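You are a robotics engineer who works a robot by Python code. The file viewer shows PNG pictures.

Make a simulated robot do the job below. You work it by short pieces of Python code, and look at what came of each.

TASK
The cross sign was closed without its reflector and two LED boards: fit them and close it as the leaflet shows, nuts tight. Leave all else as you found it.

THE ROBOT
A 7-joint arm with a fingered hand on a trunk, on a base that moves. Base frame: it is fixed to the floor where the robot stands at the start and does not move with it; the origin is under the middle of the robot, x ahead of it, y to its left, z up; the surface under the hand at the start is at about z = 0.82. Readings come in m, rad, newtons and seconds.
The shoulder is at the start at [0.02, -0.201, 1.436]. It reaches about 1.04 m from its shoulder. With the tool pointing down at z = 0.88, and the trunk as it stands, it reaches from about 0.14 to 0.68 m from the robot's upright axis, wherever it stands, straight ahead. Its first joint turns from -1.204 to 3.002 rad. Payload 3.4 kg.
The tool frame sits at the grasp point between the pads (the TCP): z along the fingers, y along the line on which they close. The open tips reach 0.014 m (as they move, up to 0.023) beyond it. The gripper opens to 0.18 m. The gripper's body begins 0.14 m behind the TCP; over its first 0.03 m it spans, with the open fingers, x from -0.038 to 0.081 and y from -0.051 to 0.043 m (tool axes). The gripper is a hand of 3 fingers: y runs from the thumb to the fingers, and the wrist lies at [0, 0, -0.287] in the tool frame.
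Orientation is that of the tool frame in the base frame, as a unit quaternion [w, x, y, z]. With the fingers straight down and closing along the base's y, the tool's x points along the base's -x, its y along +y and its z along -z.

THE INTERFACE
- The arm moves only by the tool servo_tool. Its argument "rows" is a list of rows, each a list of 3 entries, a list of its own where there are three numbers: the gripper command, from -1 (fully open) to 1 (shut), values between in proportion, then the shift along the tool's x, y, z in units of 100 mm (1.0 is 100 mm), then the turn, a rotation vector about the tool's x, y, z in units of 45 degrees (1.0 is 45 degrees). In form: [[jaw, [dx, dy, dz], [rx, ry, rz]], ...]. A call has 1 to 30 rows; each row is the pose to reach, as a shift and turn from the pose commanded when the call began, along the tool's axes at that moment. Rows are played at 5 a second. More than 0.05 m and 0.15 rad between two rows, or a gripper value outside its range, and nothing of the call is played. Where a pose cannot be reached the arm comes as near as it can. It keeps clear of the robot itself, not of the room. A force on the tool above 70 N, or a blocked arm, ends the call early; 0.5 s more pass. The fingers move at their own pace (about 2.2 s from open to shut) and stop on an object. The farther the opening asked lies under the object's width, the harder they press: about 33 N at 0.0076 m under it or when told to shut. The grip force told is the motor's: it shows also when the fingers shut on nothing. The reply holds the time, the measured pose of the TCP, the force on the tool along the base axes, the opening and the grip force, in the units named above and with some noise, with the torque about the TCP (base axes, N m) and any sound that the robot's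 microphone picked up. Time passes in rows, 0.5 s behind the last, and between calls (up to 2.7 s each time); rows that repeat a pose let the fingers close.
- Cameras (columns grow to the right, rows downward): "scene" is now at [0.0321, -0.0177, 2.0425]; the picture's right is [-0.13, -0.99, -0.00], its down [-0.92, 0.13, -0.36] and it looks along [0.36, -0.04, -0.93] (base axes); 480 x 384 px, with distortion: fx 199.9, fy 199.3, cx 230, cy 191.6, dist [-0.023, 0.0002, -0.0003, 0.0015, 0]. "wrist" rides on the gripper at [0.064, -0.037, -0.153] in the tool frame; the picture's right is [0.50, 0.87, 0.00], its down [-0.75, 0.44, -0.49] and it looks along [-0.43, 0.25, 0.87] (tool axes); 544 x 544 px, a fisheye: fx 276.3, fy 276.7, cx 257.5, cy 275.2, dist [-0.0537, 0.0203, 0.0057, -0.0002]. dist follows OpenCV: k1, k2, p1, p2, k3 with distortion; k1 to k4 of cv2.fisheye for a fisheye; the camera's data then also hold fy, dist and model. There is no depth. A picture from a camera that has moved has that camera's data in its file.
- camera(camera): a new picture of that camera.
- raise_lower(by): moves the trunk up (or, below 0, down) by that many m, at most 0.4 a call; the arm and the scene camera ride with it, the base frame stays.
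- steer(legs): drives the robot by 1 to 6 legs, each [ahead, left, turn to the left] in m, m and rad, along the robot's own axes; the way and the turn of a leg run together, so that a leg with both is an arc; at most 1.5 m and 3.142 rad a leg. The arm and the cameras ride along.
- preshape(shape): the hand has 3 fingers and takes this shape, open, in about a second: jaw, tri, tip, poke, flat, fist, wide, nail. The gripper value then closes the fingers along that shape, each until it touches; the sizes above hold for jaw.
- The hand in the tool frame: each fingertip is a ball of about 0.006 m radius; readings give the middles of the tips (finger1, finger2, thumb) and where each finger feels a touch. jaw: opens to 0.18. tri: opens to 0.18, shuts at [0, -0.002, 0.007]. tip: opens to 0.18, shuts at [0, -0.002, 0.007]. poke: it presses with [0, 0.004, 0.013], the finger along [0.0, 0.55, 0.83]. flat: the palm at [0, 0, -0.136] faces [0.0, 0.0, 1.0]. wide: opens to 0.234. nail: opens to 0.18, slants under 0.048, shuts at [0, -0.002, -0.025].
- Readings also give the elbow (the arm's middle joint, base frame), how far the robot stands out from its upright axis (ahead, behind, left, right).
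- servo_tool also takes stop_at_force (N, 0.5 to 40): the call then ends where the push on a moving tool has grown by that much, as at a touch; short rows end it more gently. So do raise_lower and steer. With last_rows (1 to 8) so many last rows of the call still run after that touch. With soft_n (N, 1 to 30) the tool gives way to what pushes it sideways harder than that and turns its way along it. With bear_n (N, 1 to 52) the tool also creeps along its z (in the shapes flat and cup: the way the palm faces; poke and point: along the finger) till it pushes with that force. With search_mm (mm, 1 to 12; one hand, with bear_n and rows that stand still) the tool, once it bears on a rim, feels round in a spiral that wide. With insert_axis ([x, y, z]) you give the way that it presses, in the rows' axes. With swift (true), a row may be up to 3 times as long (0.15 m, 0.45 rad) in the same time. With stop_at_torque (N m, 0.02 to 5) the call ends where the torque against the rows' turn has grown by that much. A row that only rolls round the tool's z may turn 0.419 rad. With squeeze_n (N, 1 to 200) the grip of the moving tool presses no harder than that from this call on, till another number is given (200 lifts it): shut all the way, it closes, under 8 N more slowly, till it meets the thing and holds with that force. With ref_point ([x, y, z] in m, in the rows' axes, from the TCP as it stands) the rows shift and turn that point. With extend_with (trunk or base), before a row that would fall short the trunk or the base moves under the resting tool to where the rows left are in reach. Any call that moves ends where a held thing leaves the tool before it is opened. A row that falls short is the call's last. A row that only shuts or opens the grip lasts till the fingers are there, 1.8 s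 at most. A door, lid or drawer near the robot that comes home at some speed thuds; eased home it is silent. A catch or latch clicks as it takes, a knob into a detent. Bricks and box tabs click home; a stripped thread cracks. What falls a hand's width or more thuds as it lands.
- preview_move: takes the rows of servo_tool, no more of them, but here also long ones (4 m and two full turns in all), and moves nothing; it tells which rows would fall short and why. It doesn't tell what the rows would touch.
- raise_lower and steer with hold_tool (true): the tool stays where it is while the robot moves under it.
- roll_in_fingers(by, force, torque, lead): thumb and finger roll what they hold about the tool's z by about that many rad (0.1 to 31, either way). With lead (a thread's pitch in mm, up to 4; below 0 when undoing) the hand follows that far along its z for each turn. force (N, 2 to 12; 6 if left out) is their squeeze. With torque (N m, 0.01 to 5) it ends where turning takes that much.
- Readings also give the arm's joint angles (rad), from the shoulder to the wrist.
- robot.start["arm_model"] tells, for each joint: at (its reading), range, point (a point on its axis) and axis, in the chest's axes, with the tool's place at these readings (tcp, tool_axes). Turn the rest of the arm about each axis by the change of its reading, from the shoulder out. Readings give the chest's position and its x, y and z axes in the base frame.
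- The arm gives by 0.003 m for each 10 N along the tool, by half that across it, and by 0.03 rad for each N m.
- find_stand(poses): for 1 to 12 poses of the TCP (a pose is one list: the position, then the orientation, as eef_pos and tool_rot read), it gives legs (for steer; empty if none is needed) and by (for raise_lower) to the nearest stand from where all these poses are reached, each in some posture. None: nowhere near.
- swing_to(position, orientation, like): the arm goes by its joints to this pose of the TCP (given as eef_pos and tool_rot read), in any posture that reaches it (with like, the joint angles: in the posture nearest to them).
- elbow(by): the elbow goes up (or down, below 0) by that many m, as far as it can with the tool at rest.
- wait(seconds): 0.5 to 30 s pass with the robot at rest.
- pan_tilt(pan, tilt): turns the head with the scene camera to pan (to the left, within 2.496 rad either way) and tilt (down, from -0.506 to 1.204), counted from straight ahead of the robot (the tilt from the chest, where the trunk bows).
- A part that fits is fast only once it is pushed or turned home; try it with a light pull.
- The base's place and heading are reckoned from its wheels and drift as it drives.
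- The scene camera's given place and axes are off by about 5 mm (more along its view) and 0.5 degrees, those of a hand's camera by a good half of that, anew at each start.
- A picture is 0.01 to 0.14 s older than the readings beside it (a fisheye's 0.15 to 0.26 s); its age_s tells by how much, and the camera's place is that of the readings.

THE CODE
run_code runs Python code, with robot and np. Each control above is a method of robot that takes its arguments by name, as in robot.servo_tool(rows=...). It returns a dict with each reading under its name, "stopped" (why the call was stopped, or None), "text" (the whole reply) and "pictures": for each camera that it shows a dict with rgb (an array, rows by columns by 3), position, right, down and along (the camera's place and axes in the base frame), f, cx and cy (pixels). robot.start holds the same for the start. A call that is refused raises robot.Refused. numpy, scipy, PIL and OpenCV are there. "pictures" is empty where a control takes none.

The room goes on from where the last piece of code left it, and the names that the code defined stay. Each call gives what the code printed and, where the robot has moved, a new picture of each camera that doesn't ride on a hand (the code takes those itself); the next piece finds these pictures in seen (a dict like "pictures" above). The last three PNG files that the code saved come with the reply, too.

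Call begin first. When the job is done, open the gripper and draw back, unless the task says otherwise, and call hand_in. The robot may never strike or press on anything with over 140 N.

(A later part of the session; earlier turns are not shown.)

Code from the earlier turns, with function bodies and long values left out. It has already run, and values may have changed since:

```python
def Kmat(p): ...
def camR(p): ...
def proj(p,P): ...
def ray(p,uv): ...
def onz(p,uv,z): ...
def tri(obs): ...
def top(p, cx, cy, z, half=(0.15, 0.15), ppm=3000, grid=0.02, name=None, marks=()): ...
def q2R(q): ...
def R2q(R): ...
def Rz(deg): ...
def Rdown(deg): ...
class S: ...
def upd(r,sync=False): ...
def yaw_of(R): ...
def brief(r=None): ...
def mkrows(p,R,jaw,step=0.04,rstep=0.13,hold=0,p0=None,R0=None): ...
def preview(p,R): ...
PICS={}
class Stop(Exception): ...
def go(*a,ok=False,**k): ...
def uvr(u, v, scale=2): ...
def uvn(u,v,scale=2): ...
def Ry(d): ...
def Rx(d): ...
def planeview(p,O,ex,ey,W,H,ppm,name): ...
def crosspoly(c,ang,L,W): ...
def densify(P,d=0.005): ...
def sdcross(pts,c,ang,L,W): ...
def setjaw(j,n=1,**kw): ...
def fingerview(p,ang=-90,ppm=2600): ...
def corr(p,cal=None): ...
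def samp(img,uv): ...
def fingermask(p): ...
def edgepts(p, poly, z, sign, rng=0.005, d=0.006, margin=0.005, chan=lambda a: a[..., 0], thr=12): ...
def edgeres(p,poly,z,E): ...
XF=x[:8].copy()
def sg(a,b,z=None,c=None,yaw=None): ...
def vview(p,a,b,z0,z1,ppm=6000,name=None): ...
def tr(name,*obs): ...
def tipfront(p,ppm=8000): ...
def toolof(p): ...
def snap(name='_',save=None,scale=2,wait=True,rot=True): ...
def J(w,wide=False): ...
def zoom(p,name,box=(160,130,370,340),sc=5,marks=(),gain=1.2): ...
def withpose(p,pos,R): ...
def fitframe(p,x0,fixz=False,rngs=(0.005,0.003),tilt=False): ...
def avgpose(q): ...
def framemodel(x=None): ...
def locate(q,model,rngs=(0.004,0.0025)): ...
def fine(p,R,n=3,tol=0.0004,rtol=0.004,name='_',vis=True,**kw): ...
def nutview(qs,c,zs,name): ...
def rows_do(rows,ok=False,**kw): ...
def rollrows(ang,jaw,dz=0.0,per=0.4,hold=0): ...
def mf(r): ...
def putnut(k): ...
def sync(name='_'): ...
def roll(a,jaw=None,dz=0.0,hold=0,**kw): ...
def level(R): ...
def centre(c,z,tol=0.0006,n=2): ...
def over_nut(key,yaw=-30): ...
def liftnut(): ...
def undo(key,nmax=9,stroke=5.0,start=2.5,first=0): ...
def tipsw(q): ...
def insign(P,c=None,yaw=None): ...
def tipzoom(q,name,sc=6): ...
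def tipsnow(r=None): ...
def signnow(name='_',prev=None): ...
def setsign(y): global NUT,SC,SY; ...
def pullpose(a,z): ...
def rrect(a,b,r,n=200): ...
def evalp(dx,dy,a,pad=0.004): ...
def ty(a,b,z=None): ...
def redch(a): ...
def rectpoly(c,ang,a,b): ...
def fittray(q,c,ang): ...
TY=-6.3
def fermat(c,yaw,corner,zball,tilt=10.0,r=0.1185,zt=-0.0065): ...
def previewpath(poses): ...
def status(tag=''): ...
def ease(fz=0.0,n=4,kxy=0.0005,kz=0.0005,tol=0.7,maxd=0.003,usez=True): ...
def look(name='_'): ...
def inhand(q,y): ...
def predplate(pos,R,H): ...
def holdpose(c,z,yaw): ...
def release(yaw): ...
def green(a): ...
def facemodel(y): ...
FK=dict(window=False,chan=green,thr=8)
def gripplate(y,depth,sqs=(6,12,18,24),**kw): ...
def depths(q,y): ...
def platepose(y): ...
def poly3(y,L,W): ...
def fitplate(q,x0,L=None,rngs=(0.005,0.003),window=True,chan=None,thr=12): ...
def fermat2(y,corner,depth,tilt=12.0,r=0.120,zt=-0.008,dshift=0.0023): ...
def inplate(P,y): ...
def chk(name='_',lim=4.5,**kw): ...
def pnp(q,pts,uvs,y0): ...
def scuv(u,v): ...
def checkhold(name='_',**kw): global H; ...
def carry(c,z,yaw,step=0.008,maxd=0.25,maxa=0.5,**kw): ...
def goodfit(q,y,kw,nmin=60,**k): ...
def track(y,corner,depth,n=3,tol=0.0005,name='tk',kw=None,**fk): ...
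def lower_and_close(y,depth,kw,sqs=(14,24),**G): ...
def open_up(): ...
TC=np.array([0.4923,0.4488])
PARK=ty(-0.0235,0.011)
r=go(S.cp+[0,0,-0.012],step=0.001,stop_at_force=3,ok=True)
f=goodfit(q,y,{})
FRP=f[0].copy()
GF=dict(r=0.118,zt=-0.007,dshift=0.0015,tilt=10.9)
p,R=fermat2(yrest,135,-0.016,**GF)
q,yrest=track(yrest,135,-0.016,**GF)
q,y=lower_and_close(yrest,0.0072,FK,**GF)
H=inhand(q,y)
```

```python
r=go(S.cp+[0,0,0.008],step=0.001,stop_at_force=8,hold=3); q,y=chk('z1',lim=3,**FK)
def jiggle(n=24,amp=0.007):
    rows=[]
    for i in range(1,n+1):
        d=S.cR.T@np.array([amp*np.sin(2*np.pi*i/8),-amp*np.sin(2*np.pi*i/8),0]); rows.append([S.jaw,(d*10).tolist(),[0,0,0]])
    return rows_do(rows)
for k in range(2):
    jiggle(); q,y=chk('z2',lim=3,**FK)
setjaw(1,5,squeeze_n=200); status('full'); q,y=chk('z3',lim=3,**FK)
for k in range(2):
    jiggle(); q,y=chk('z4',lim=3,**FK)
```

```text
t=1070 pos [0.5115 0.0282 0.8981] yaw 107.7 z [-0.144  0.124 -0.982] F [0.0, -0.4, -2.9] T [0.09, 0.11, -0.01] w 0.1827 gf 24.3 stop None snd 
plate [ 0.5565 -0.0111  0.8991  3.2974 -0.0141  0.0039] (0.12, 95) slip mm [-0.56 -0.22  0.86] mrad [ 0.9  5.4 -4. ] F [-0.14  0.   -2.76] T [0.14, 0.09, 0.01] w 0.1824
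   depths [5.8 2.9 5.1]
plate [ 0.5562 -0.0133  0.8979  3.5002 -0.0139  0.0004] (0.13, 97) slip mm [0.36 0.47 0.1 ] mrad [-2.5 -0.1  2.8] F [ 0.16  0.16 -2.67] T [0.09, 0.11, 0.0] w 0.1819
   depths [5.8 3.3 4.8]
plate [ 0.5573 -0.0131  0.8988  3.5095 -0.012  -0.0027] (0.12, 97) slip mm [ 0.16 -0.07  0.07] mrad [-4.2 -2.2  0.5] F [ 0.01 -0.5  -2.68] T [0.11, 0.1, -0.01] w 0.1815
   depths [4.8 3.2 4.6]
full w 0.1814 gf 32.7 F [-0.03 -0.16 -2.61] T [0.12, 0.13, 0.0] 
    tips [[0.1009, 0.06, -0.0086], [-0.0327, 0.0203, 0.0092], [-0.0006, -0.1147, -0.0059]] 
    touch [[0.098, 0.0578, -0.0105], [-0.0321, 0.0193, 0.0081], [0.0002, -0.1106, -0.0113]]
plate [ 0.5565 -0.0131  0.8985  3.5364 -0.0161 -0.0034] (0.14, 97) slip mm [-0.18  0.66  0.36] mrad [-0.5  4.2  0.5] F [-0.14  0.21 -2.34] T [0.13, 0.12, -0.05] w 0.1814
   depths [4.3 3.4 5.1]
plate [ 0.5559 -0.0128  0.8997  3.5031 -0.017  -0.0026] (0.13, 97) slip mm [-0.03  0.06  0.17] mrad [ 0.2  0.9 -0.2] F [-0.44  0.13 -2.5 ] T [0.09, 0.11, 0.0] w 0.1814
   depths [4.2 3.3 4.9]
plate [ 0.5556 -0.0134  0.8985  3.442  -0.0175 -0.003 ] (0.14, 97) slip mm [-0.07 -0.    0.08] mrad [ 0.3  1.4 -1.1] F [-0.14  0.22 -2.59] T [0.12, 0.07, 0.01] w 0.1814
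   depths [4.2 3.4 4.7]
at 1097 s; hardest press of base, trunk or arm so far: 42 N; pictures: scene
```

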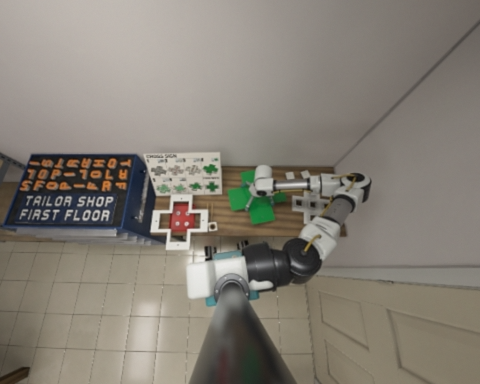

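```python
import inspect
q,y=chk('c0',lim=3,**FK)
S.cp,S.cR=q['eef'].copy(),q['R'].copy()
carry(y[:2],0.908,y[3],step=0.004,hold=1)
q,y=chk('c1',lim=3,**FK)
zoom(q,'a.png',box=(0,0,544,544),sc=2)
```

```text
plate [ 0.5557 -0.0133  0.8987  3.4145 -0.0166 -0.0034] (0.13, 96) slip mm [-0.01 -0.01 -0.07] mrad [-0.4 -0.8 -0.5] F [ 0.08  0.08 -2.41] T [0.11, 0.13, 0.01] w 0.1814
   depths [4.2 2.6 4.8]
t=1099 pos [0.5134 0.0275 0.906 ] yaw 107.8 z [-0.129  0.13  -0.983] F [0.0, 0.1, -2.6] T [0.09, 0.13, -0.01] w 0.1814 gf 33.5 stop None snd 
plate [ 0.5577 -0.0122  0.9068  3.381  -0.      0.0022] (0.1, 97) slip mm [-0.08  0.08  0.21] mrad [-0.3  0.2  0.1] F [ 0.2   0.11 -2.09] T [0.11, 0.09, -0.01] w 0.1814
   depths [4.  2.4 4.6]
at 1099 s; hardest press of base, trunk or arm so far: 42 N; pictures: scene, a.png
```

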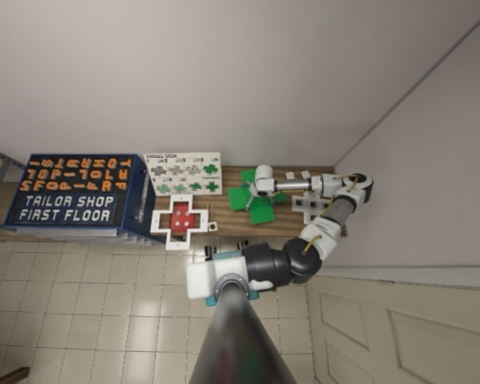

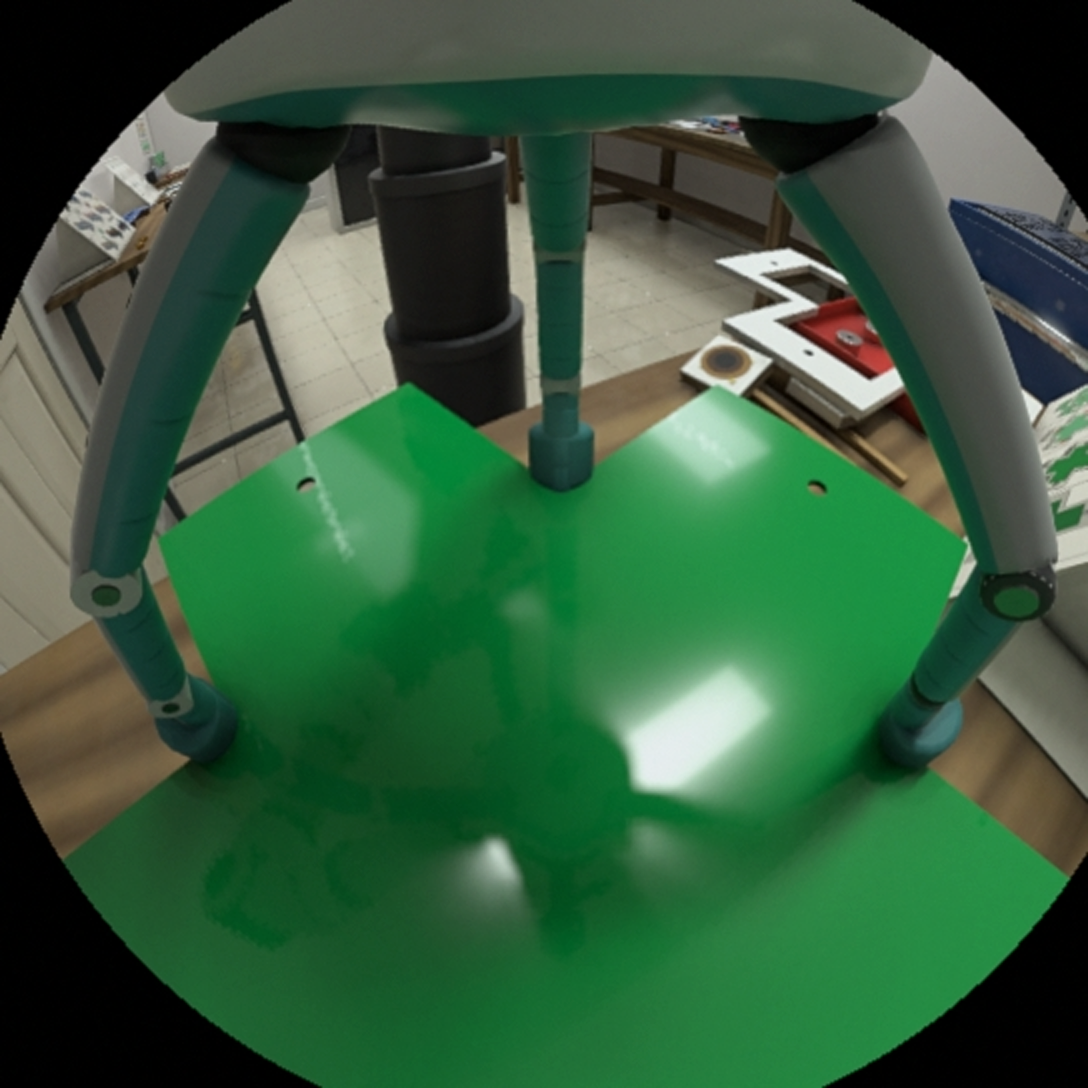

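```python
carry((0.515,0.05),0.906,-2,step=0.006,hold=1)
q,y=chk('c2',lim=3,**FK)
carry((0.465,0.15),0.906,TY,step=0.006,hold=1)
q,y=chk('c3',lim=2.7,**FK)
carry((0.46,0.30),0.906,TY,step=0.006,hold=1)
q,y=chk('c4',lim=2.2,**FK)
zoom(q,'a.png',box=(0,0,544,544),sc=2)
```

```text
t=1103 pos [0.4748 0.0941 0.9048] yaw 102.9 z [-0.113  0.14  -0.984] F [-0.4, 0.0, -2.2] T [0.08, 0.09, -0.02] w 0.1814 gf 33.0 stop None snd 
plate [ 0.5152  0.0507  0.906  -1.4364  0.0026  0.0023] (0.11, 96) slip mm [-0.02 -0.05  0.11] mrad [1.7 2.1 1.2] F [-0.09  0.34 -2.81] T [0.1, 0.08, -0.01] w 0.1814
   depths [5.7 2.5 4.5]
t=1109 pos [0.4287 0.1967 0.9044] yaw 98.4 z [-0.104  0.145 -0.984] F [-0.3, 0.8, -2.0] T [0.09, 0.12, 0.01] w 0.1816 gf 33.0 stop None snd 
plate [ 0.465   0.1504  0.9056 -5.9084 -0.0002 -0.0017] (0.18, 95) slip mm [0.1  0.33 0.1 ] mrad [ 0.4 -0.1 -0.3] F [-0.1  -0.07 -2.48] T [0.14, 0.06, 0.01] w 0.1816
   depths [5.2 2.5 4.4]
t=1116 pos [0.4235 0.3474 0.9036] yaw 98.4 z [-0.104  0.145 -0.984] F [-1.4, -0.1, -2.9] T [0.1, 0.07, 0.02] w 0.1816 gf 32.8 stop None snd 
plate [ 0.4598  0.3004  0.9051 -6.0087  0.0017 -0.0009] (0.12, 93) slip mm [ 0.43 -0.11 -0.58] mrad [ 1.  -2.1 -1.3] F [ 0.1  -0.35 -2.58] T [0.1, 0.09, -0.02] w 0.1816
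   depths [5.5 2.9 5.1]
at 1117 s; hardest press of base, trunk or arm so far: 42 N; pictures: scene, a.png
```

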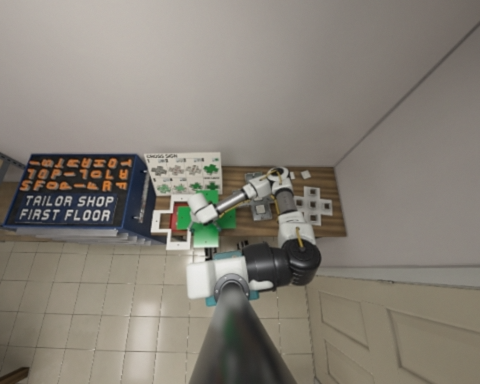

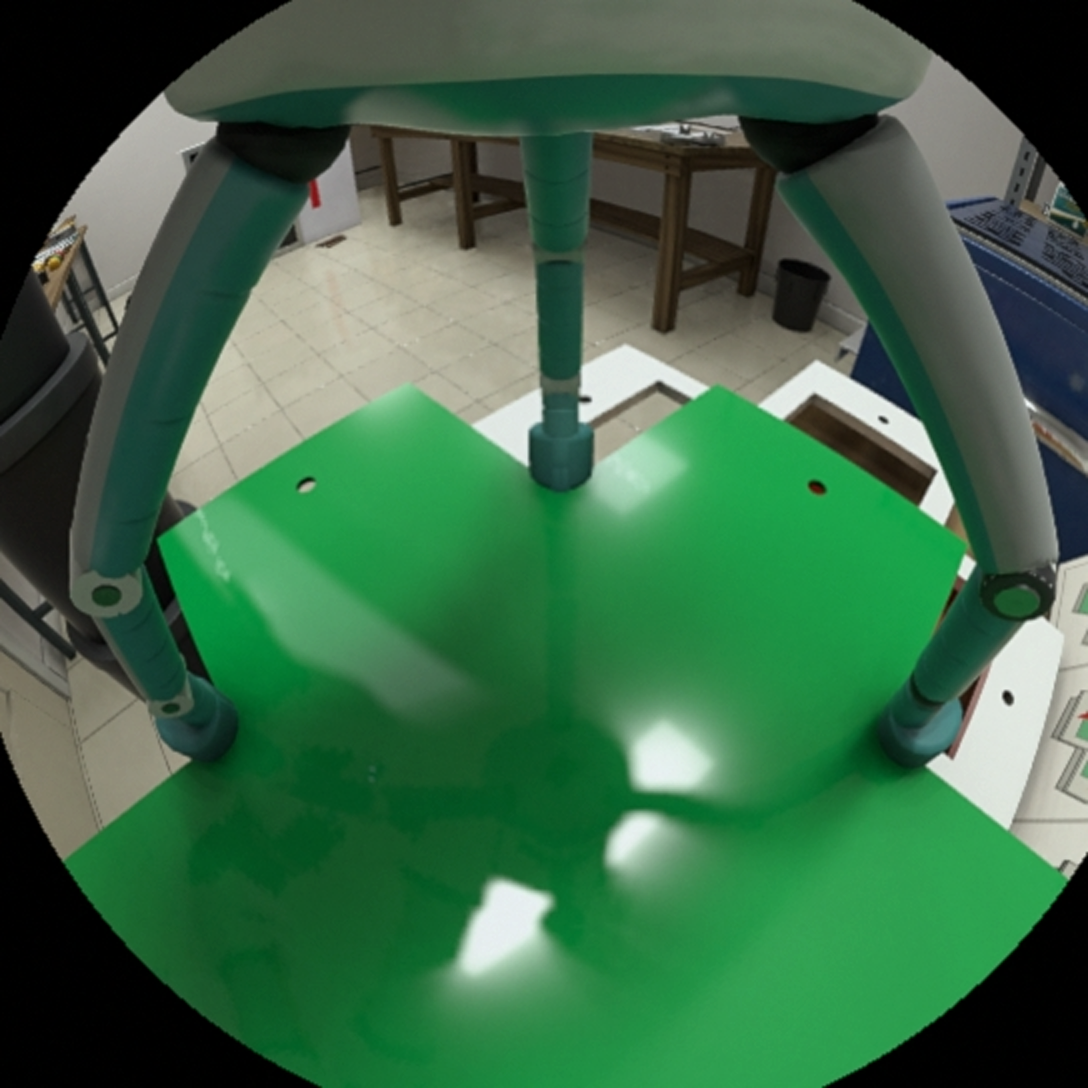

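```python
carry((0.463,0.35),0.895,TY,step=0.006,hold=0)
carry(FRP[:2],0.872,FRP[3],step=0.006,hold=1)
q,y=chk('c5',lim=2.0,**FK)
P=poly3(FRP,XF[4],XF[5])
zoom(q,'a.png',box=(0,0,544,544),sc=2,marks=P)
```

```text
t=1120 pos [0.4254 0.396  0.8927] yaw 98.4 z [-0.104  0.145 -0.984] F [0.2, 1.0, -1.9] T [0.12, 0.09, 0.01] w 0.1816 gf 33.6 stop None snd 
t=1126 pos [0.4328 0.5123 0.868 ] yaw 97.9 z [-0.098  0.145 -0.984] F [-0.7, 0.3, -2.8] T [0.13, 0.11, 0.0] w 0.1816 gf 33.1 stop None snd 
plate [ 0.4684  0.4653  0.8698 -6.6455  0.0078  0.0021] (0.15, 86) slip mm [-0.26  0.6   0.46] mrad [ 1.8 -0.6 -1.7] F [-0.06 -0.1  -2.23] T [0.14, 0.06, -0.02] w 0.1816
   depths [4.9 2.6 4.9]
at 1127 s; hardest press of base, trunk or arm so far: 42 N; pictures: scene, a.png
```

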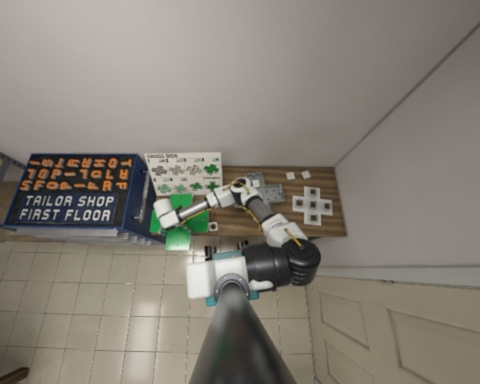

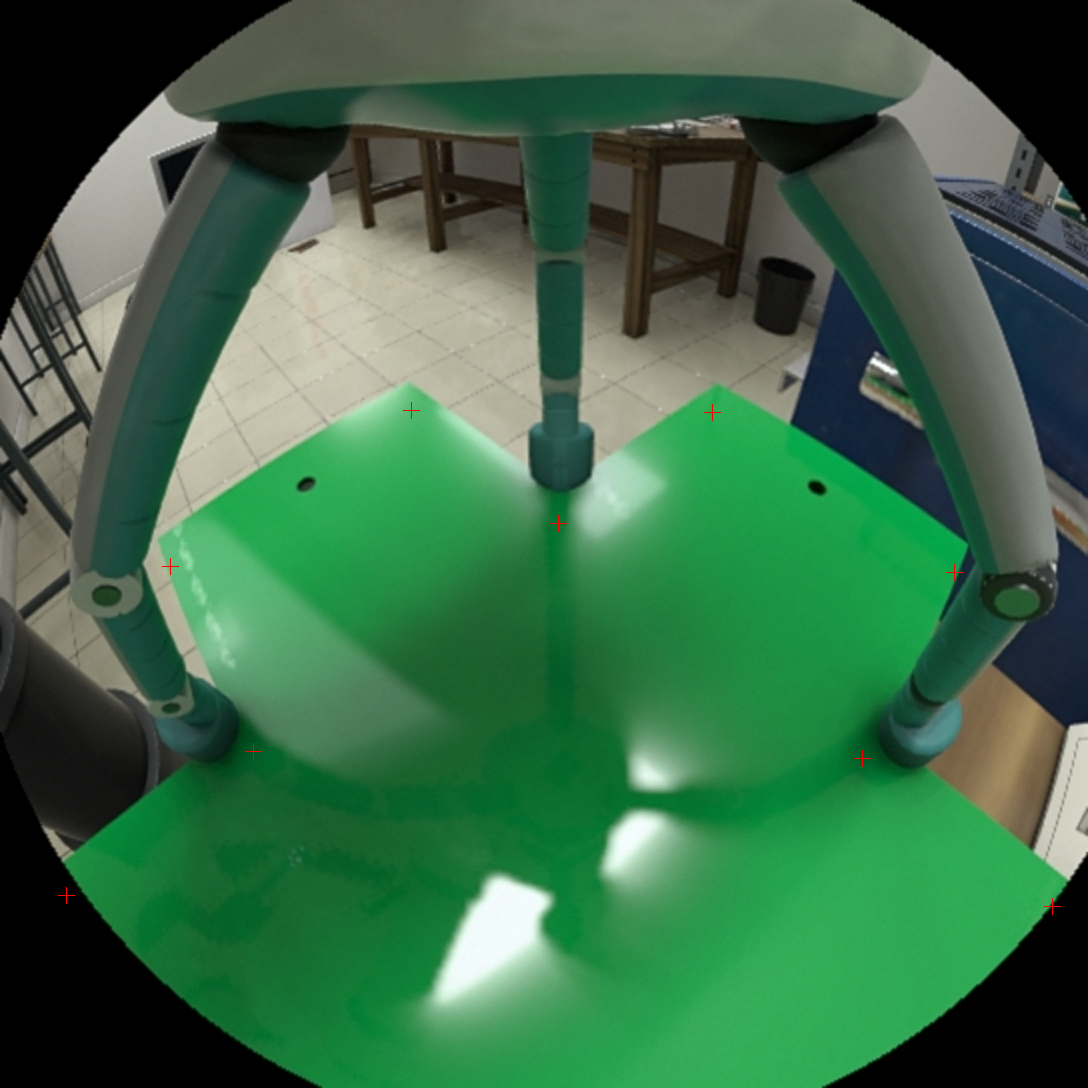

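```python
print(S.last['joint_pos'] if 'joint_pos' in S.last else list(S.last.keys()))
FY=FRP[3]-45; FC=FRP[:2]+0.015*Rz(FRP[3]-90)[:2,0]; print(FC,FY)
W=[holdpose((0.447,0.45),0.875,FRP[3]-8),holdpose((0.447,0.45),0.875,FRP[3]-27),holdpose((0.447,0.45),0.875,FY),holdpose(FC,0.872,FY),holdpose(FC,0.857,FY)]
for w in W: print(w[0],yaw_of(w[1]))
```

```text
['stopped', 'text', 'clock', 'eef_pos', 'tool_rot', 'force', 'mean force', 'ft_torque', 'width', 'gripper_force', 'shape', 'fingertips', 'touch', 'joint angles', 'elbow', 'trunk travel left (down, up)', 'robot x, y, heading', 'stands out', 'chest position', 'chest axes', 'head pan, tilt', 'hardest press of base, trunk or arm so far', 'stops so far', 'pictures']
[0.4684028  0.44832698] -51.54960663514242
[0.41846355 0.50203877 0.87379123] 89.95265665930117
[0.43696042 0.50849418 0.87379123] 70.95265665930116
[0.45552749 0.50873368 0.87379123] 52.95265665930117
[0.47693029 0.50706065 0.87079123] 52.95265665930117
[0.47693029 0.50706065 0.85579123] 52.95265665930117
at 1127 s; hardest press of base, trunk or arm so far: 42 N; pictures: none, as the robot has not moved
```

```python
print(S.last['joint angles'],S.last['elbow'])
previewpath(W)
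```

```text
[1.009, -0.18, -1.829, 1.581, 1.063, -1.285, -1.428] [0.471, 0.1075, 1.2155]
every row is in reach
fingertips at the last pose, as now bent (base frame): [[0.368, 0.462, 0.85], [0.48, 0.547, 0.852], [0.568, 0.439, 0.851]]
at 1127 s; hardest press of base, trunk or arm so far: 42 N; pictures: scene
```

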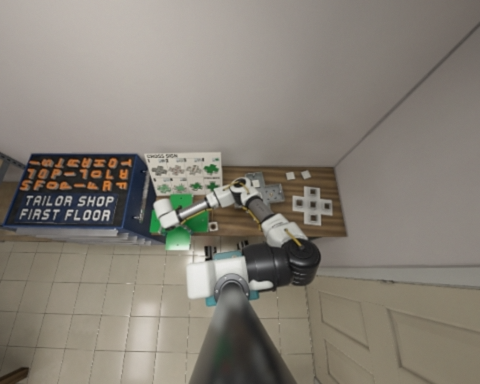

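```python
carry((0.447,0.45),0.874,FRP[3]-8,step=0.006,hold=0)
carry((0.447,0.45),0.874,FRP[3]-27,step=0.006,hold=1)
q,y=chk('c6',lim=2.0,**FK)
carry((0.447,0.45),0.872,FY,step=0.006,hold=0)
carry(FC,0.868,FY,step=0.006,hold=1)
q,y=chk('c7',lim=2.0,**FK)
P=np.r_[poly3(FRP,XF[4],XF[5]),poly3(FRP,XF[6],XF[7])]
zoom(q,'a.png',box=(0,0,544,544),sc=2,marks=P)
print(inplate(tipsw(q),FRP))
```

```text
t=1129 pos [0.4175 0.5008 0.8712] yaw 90.1 z [-0.081  0.15  -0.985] F [0.0, -0.3, -1.9] T [0.13, 0.08, -0.03] w 0.1817 gf 32.7 stop None snd 
t=1133 pos [0.4357 0.5087 0.8714] yaw 71.3 z [-0.025  0.174 -0.984] F [-0.3, -0.2, -1.9] T [0.15, 0.04, 0.0] w 0.1817 gf 32.3 stop None snd 
plate [  0.4464   0.4503   0.8721 -33.3058   0.0026   0.0048] (0.11, 91) slip mm [-0.11 -0.13  0.5 ] mrad [3.9 5.2 0.2] F [-0.13  0.2  -2.3 ] T [0.13, 0.0, 0.02] w 0.1817
   depths [4.5 2.7 4.4]
t=1137 pos [0.454  0.5088 0.8695] yaw 53.1 z [ 0.031  0.165 -0.986] F [0.4, 0.1, -2.3] T [0.17, 0.02, 0.0] w 0.1817 gf 33.2 stop None snd 
t=1139 pos [0.4744 0.5077 0.8654] yaw 53.2 z [ 0.026  0.169 -0.985] F [0.3, 0.2, -2.7] T [0.15, 0.0, -0.02] w 0.1815 gf 32.4 stop None snd 
plate [  0.4669   0.4497   0.8659 -51.2982  -0.0036   0.0025] (0.14, 92) slip mm [-0.5   0.26  0.84] mrad [-1.8  5.5  0.6] F [-0.16  0.39 -2.59] T [0.15, -0.01, 0.0] w 0.1815
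   depths [4.3 2.2 3.1]
[[-102.2  -12.9    8.3]
 [  -1.    85.6    9.8]
 [  99.5  -12.2    8.1]]
at 1139 s; hardest press of base, trunk or arm so far: 42 N; pictures: scene, a.png
```

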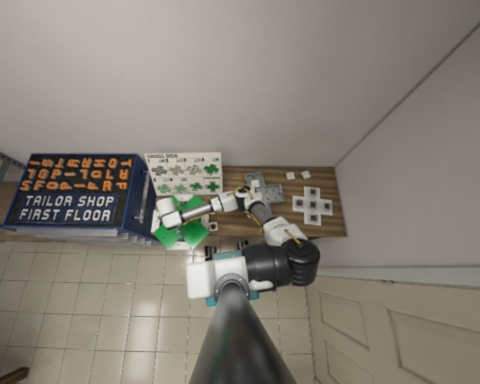

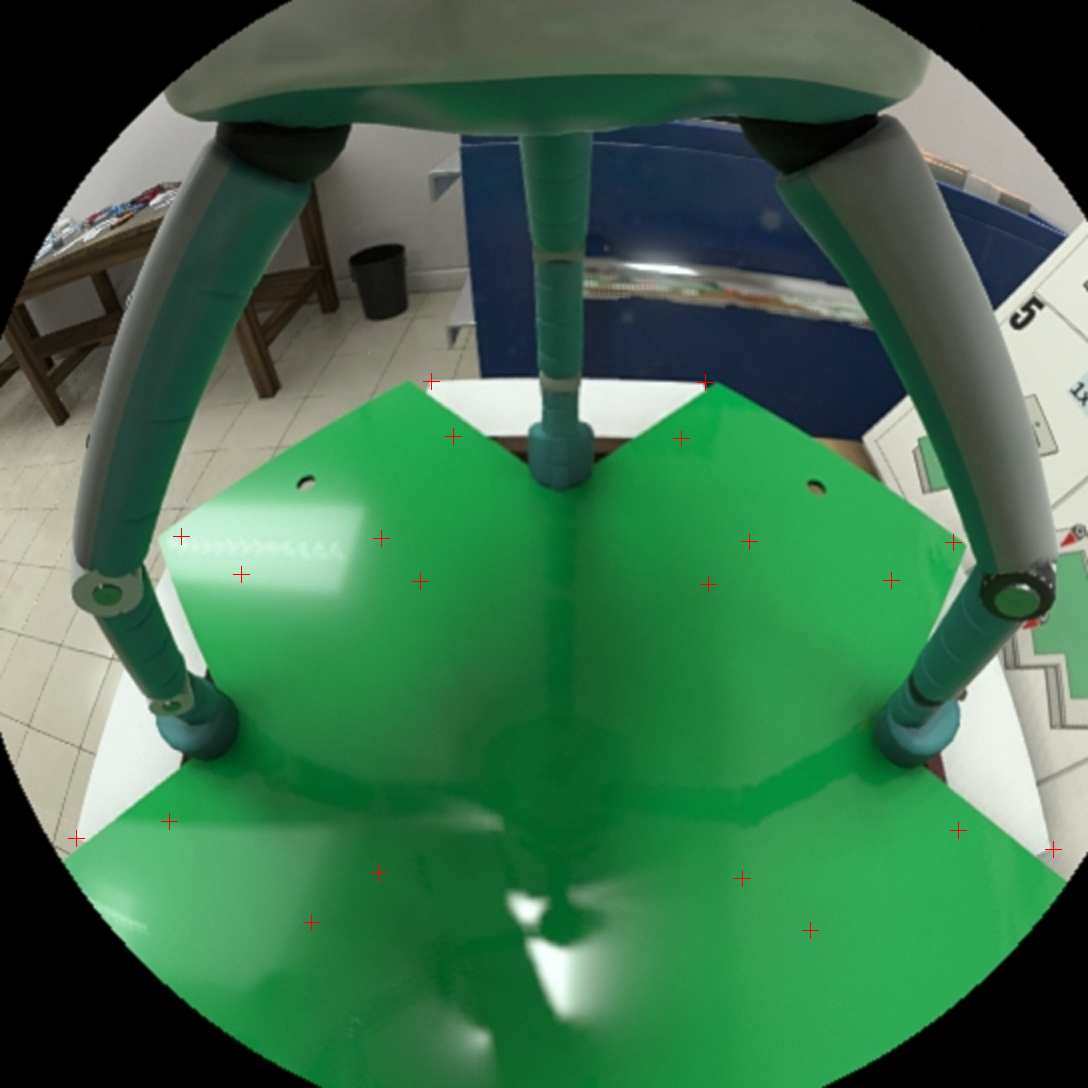

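```python
go(S.cp+[0.001,0,-0.005],step=0.002,stop_at_force=3,hold=2,quiet=True); print(mf(S.last),S.last['eef_pos'])
for i in range(7):
    r=go(S.cp+[0,0,-0.001],step=0.001,hold=3,quiet=True); F=mf(r); print(i,F,r['ft_torque'],r['eef_pos'],r['width'])
    if F[2]>-0.4: break
q=look('c8'); f=fitplate(q,predplate(q['eef'],q['R'],H),**FK); print(f, inplate(tipsw(q),f[0]))
```

```text
[ 0.27 -0.02 -2.43] [0.4753, 0.5078, 0.8594]
0 [-0.32  0.33 -2.51] [0.15, -0.02, 0.0] [0.4758, 0.5084, 0.8586] 0.1815
1 [ 0.07  0.01 -2.27] [0.13, -0.03, 0.01] [0.4775, 0.5059, 0.8577] 0.1815
2 [-0.12 -0.04 -2.47] [0.13, -0.04, 0.03] [0.4775, 0.5057, 0.8573] 0.1815
3 [ 0.16 -0.02 -2.34] [0.09, -0.06, -0.04] [0.4776, 0.5057, 0.8573] 0.1815
4 [-0.43  0.48  0.33] [0.06, -0.12, 0.0] [0.4768, 0.5059, 0.8576] 0.1815
(array([  0.46949036,   0.44927086,   0.8574117 , -51.28225334,   0.00212593,   0.001486  ]), 0.15, 97) [[-71.7 -70.2  -4.1]
 [-69.2  70.9  -2.2]
 [ 70.3  71.6  -3.4]]
at 1150 s; hardest press of base, trunk or arm so far: 42 N; pictures: scene
```

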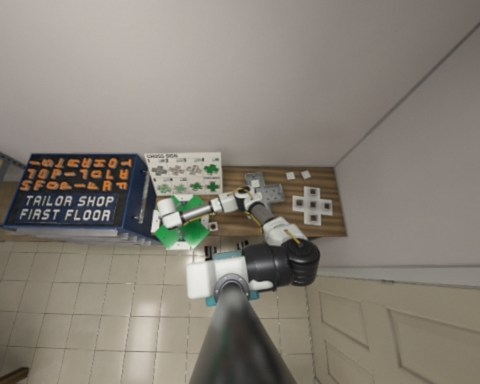

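```python
FAP=f[0].copy()
release(FAP[3])
q=look('fa'); f=fitplate(q,FAP,**FK); print(f)
zoom(q,'a.png',box=(0,0,544,544),sc=2)
```

```text
open w 0.2338 gf 0.0 F [-0.03  0.17 -0.1 ] T [-0.03, 0.0, -0.01] 
    tips [[0.1068, 0.0619, -0.0094], [-0.1073, 0.0614, -0.0096], [-0.0004, -0.1246, -0.0093]] 
    touch None
t=1158 pos [0.4764 0.5066 0.8753] yaw 53.2 z [ 0.028  0.166 -0.986] F [0.0, -0.3, 0.6] T [0.0, 0.01, -0.01] w 0.2338 gf 0.1 stop None snd 
t=1160 pos [0.4762 0.5062 0.915 ] yaw 53.2 z [ 0.028  0.166 -0.986] F [-0.4, 0.4, 0.3] T [-0.01, 0.01, 0.02] w 0.2337 gf 0.1 stop None snd 
(array([  0.46925007,   0.4459776 ,   0.85614619, -51.11041047,   0.00140051,   0.00171556]), 0.16, 149)
at 1160 s; hardest press of base, trunk or arm so far: 42 N; pictures: scene, a.png
```

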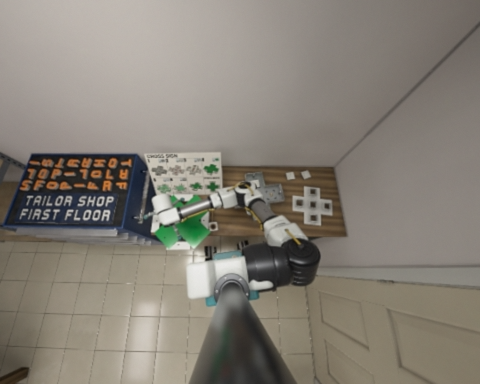

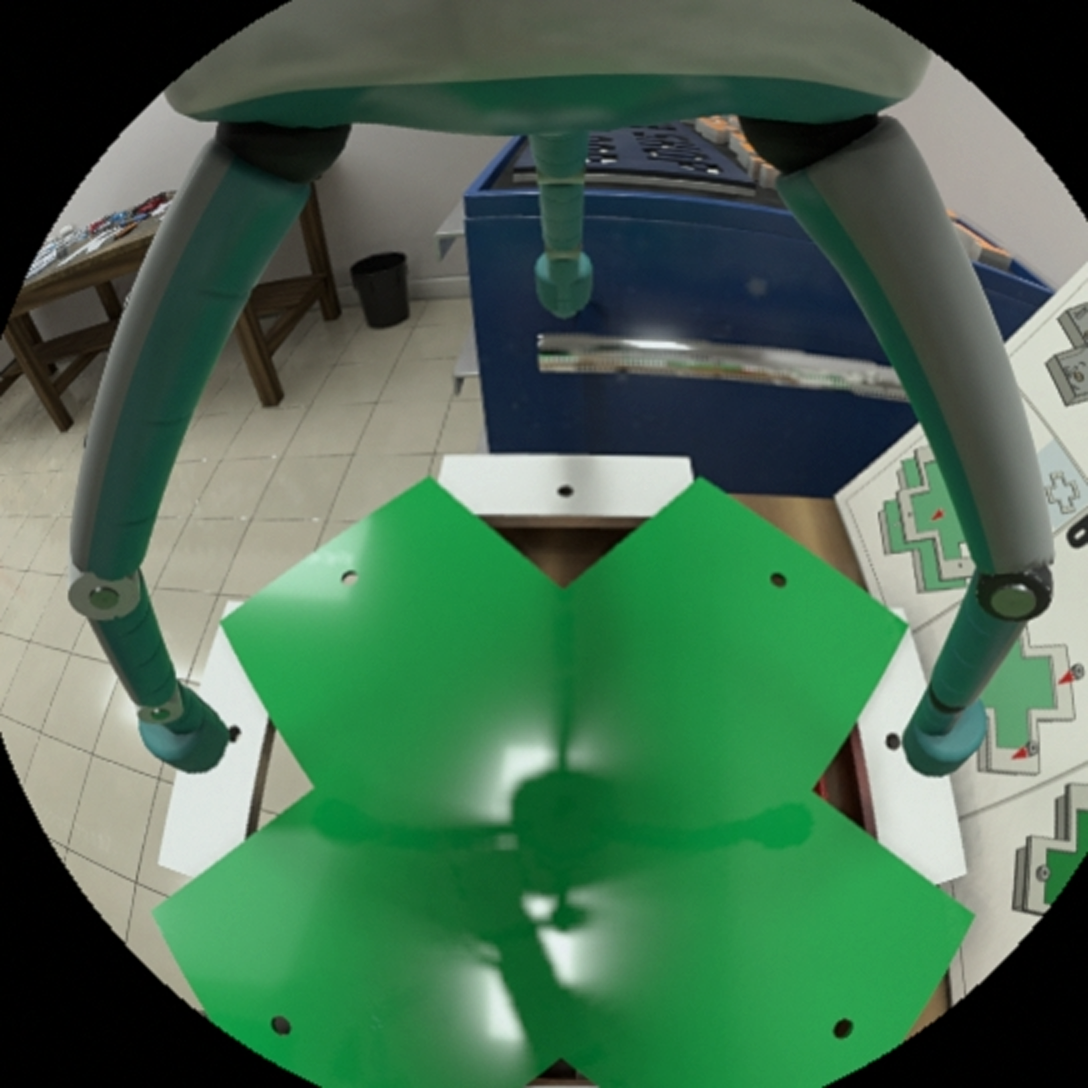

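```python
FAP=f[0].copy()
print(list(PICS.keys()))
go(S.cp+[0,-0.03,0.08],step=0.02,hold=0,quiet=True)
go(np.array([0.50,0.30,1.0]),Rdown(30),step=0.03,rstep=0.1,hold=0)
previewpath([(np.array([0.56,0.0,0.99]),Rdown(30)),(np.array([0.56,-0.03,0.95]),Rdown(30))])
```

```text
['sign1', 'leaf1', 'sign2', 'leaf2', 'sign3', 'sign4', 'h_tip_-1', 'h_tip_-0.5', 'h_tip_0', 'h_tip_0.4', 'h_tip_0.7', 'h_nail_0', 'h_nail_0.4', 'h_nail_0.6', 'h_nail_0.75', 'h_wide_-1', 'h_wide_-0.5', 'h_wide_0', 'cal0', 'cal1', 'cal2', 'cal3', 'cal4', 'cal5', 'cal6', 'cal7', 'side1', 'tray1', 'tray2', 'r1', 'r2', 'n1', 't0', 't1', 't2', 't3', 't4', 't5', 't6', 't7', 'n1b', 'n1c', 'n1d', 'n1e', 'n1f', 'n1g', 'n1h', 'tray_n0', '_', 'u0', 'u1', 'tray_n1', 'tray_n2', 's5', 's6', 'f1', 'f2', 'f3', 'f4', 'f5', 'f6', 'f7', 'f8', 'f9', 'f10', 'f11', 'p1', 'p2', 'p3', 'p4', 'p5', 'nf', 'tray_n3', 'tray3', 'tp1', 'tp2', 'g0', 'g1', 'g2', 'g3', 'g4', 'g5', 'g6', 'g7', 'g8', 'g9', 'g10', 'g11', 'h1', 'h2', 'gp', 'gp2', 'h3', 'h4', 'h5', 'h6', 'h7', 'd0', 'd1', 'd2', 'tk', 'e1', 'e2', 'e3', 'e4', 'x0', 'x1', 'x2', 'x3', 'x4', 'x5', 'x6', 'x7', 'x8', 'x9', 'x10', 'y0', 'y2', 'y3', 'y4', 'y5', 'y6', 'y7', 'z1', 'z2', 'z3', 'z4', 'c0', 'c1', 'c2', 'c3', 'c4', 'c5', 'c6', 'c7', 'c8', 'fa']
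t=1164 pos [0.4967 0.2999 0.998 ] yaw 29.9 z [ 0.005 -0.005 -1.   ] F [-0.2, 0.1, -0.4] T [0.0, -0.02, -0.01] w 0.2337 gf 0.0 stop None snd 
every row is in reach
fingertips at the last pose, as now bent (base frame): [[0.436, -0.03, 0.959], [0.621, 0.078, 0.96], [0.623, -0.138, 0.96]]
at 1164 s; hardest press of base, trunk or arm so far: 42 N; pictures: scene
```

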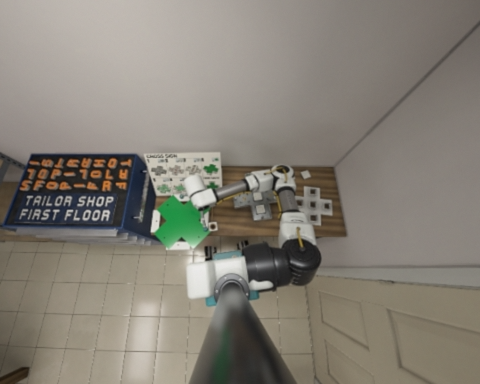

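```python
go(np.array([0.55,0.02,0.99]),Rdown(30),step=0.03,hold=0,quiet=True)
go(np.array([0.56,-0.03,0.93]),Rdown(30),step=0.02,hold=2)
q=look('in1')
zoom(q,'a.png',box=(0,0,544,544),sc=2)
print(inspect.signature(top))
top(q,0.5675,-0.0255,0.835,half=0.18,ppm=3000,grid=0.02,name='b.png')
zoom(PICS['leaf2'],'c.png',box=(0,0,544,544),sc=2)
```

```text
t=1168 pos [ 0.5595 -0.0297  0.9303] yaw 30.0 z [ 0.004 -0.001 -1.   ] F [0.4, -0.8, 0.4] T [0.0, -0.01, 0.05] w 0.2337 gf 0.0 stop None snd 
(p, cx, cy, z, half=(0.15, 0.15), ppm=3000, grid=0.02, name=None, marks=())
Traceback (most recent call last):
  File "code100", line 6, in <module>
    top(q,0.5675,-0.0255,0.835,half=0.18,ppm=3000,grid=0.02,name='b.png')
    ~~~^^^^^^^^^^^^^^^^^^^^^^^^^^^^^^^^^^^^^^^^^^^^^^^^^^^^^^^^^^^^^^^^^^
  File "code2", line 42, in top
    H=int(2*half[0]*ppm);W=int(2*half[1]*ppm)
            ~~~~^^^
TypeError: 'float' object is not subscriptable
at 1169 s; hardest press of base, trunk or arm so far: 42 N; pictures: scene, a.png
```

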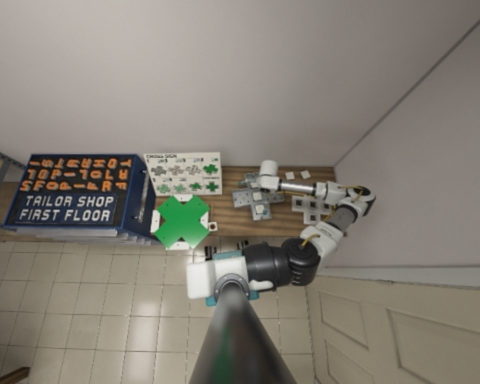

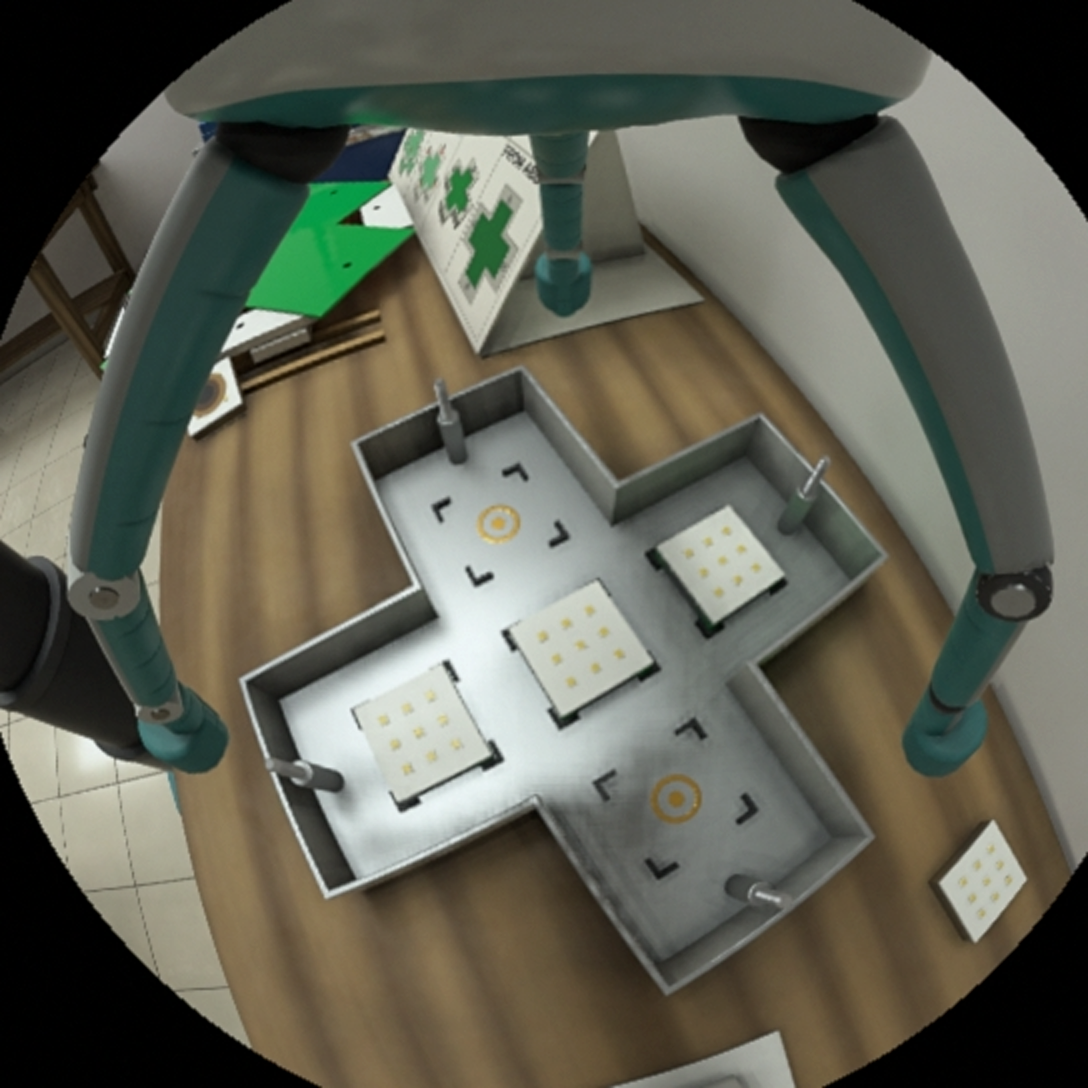

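```python
top(q,0.5675,-0.0255,0.828,half=(0.18,0.18),ppm=3000,grid=0.02,name='b.png')
zoom(PICS['leaf2'],'c.png',box=(0,0,544,544),sc=2)
zoom(PICS['leaf1'],'a.png',box=(0,0,544,544),sc=2)
```

```text
at 1169 s; hardest press of base, trunk or arm so far: 42 N; pictures: b.png, c.png, a.png
```

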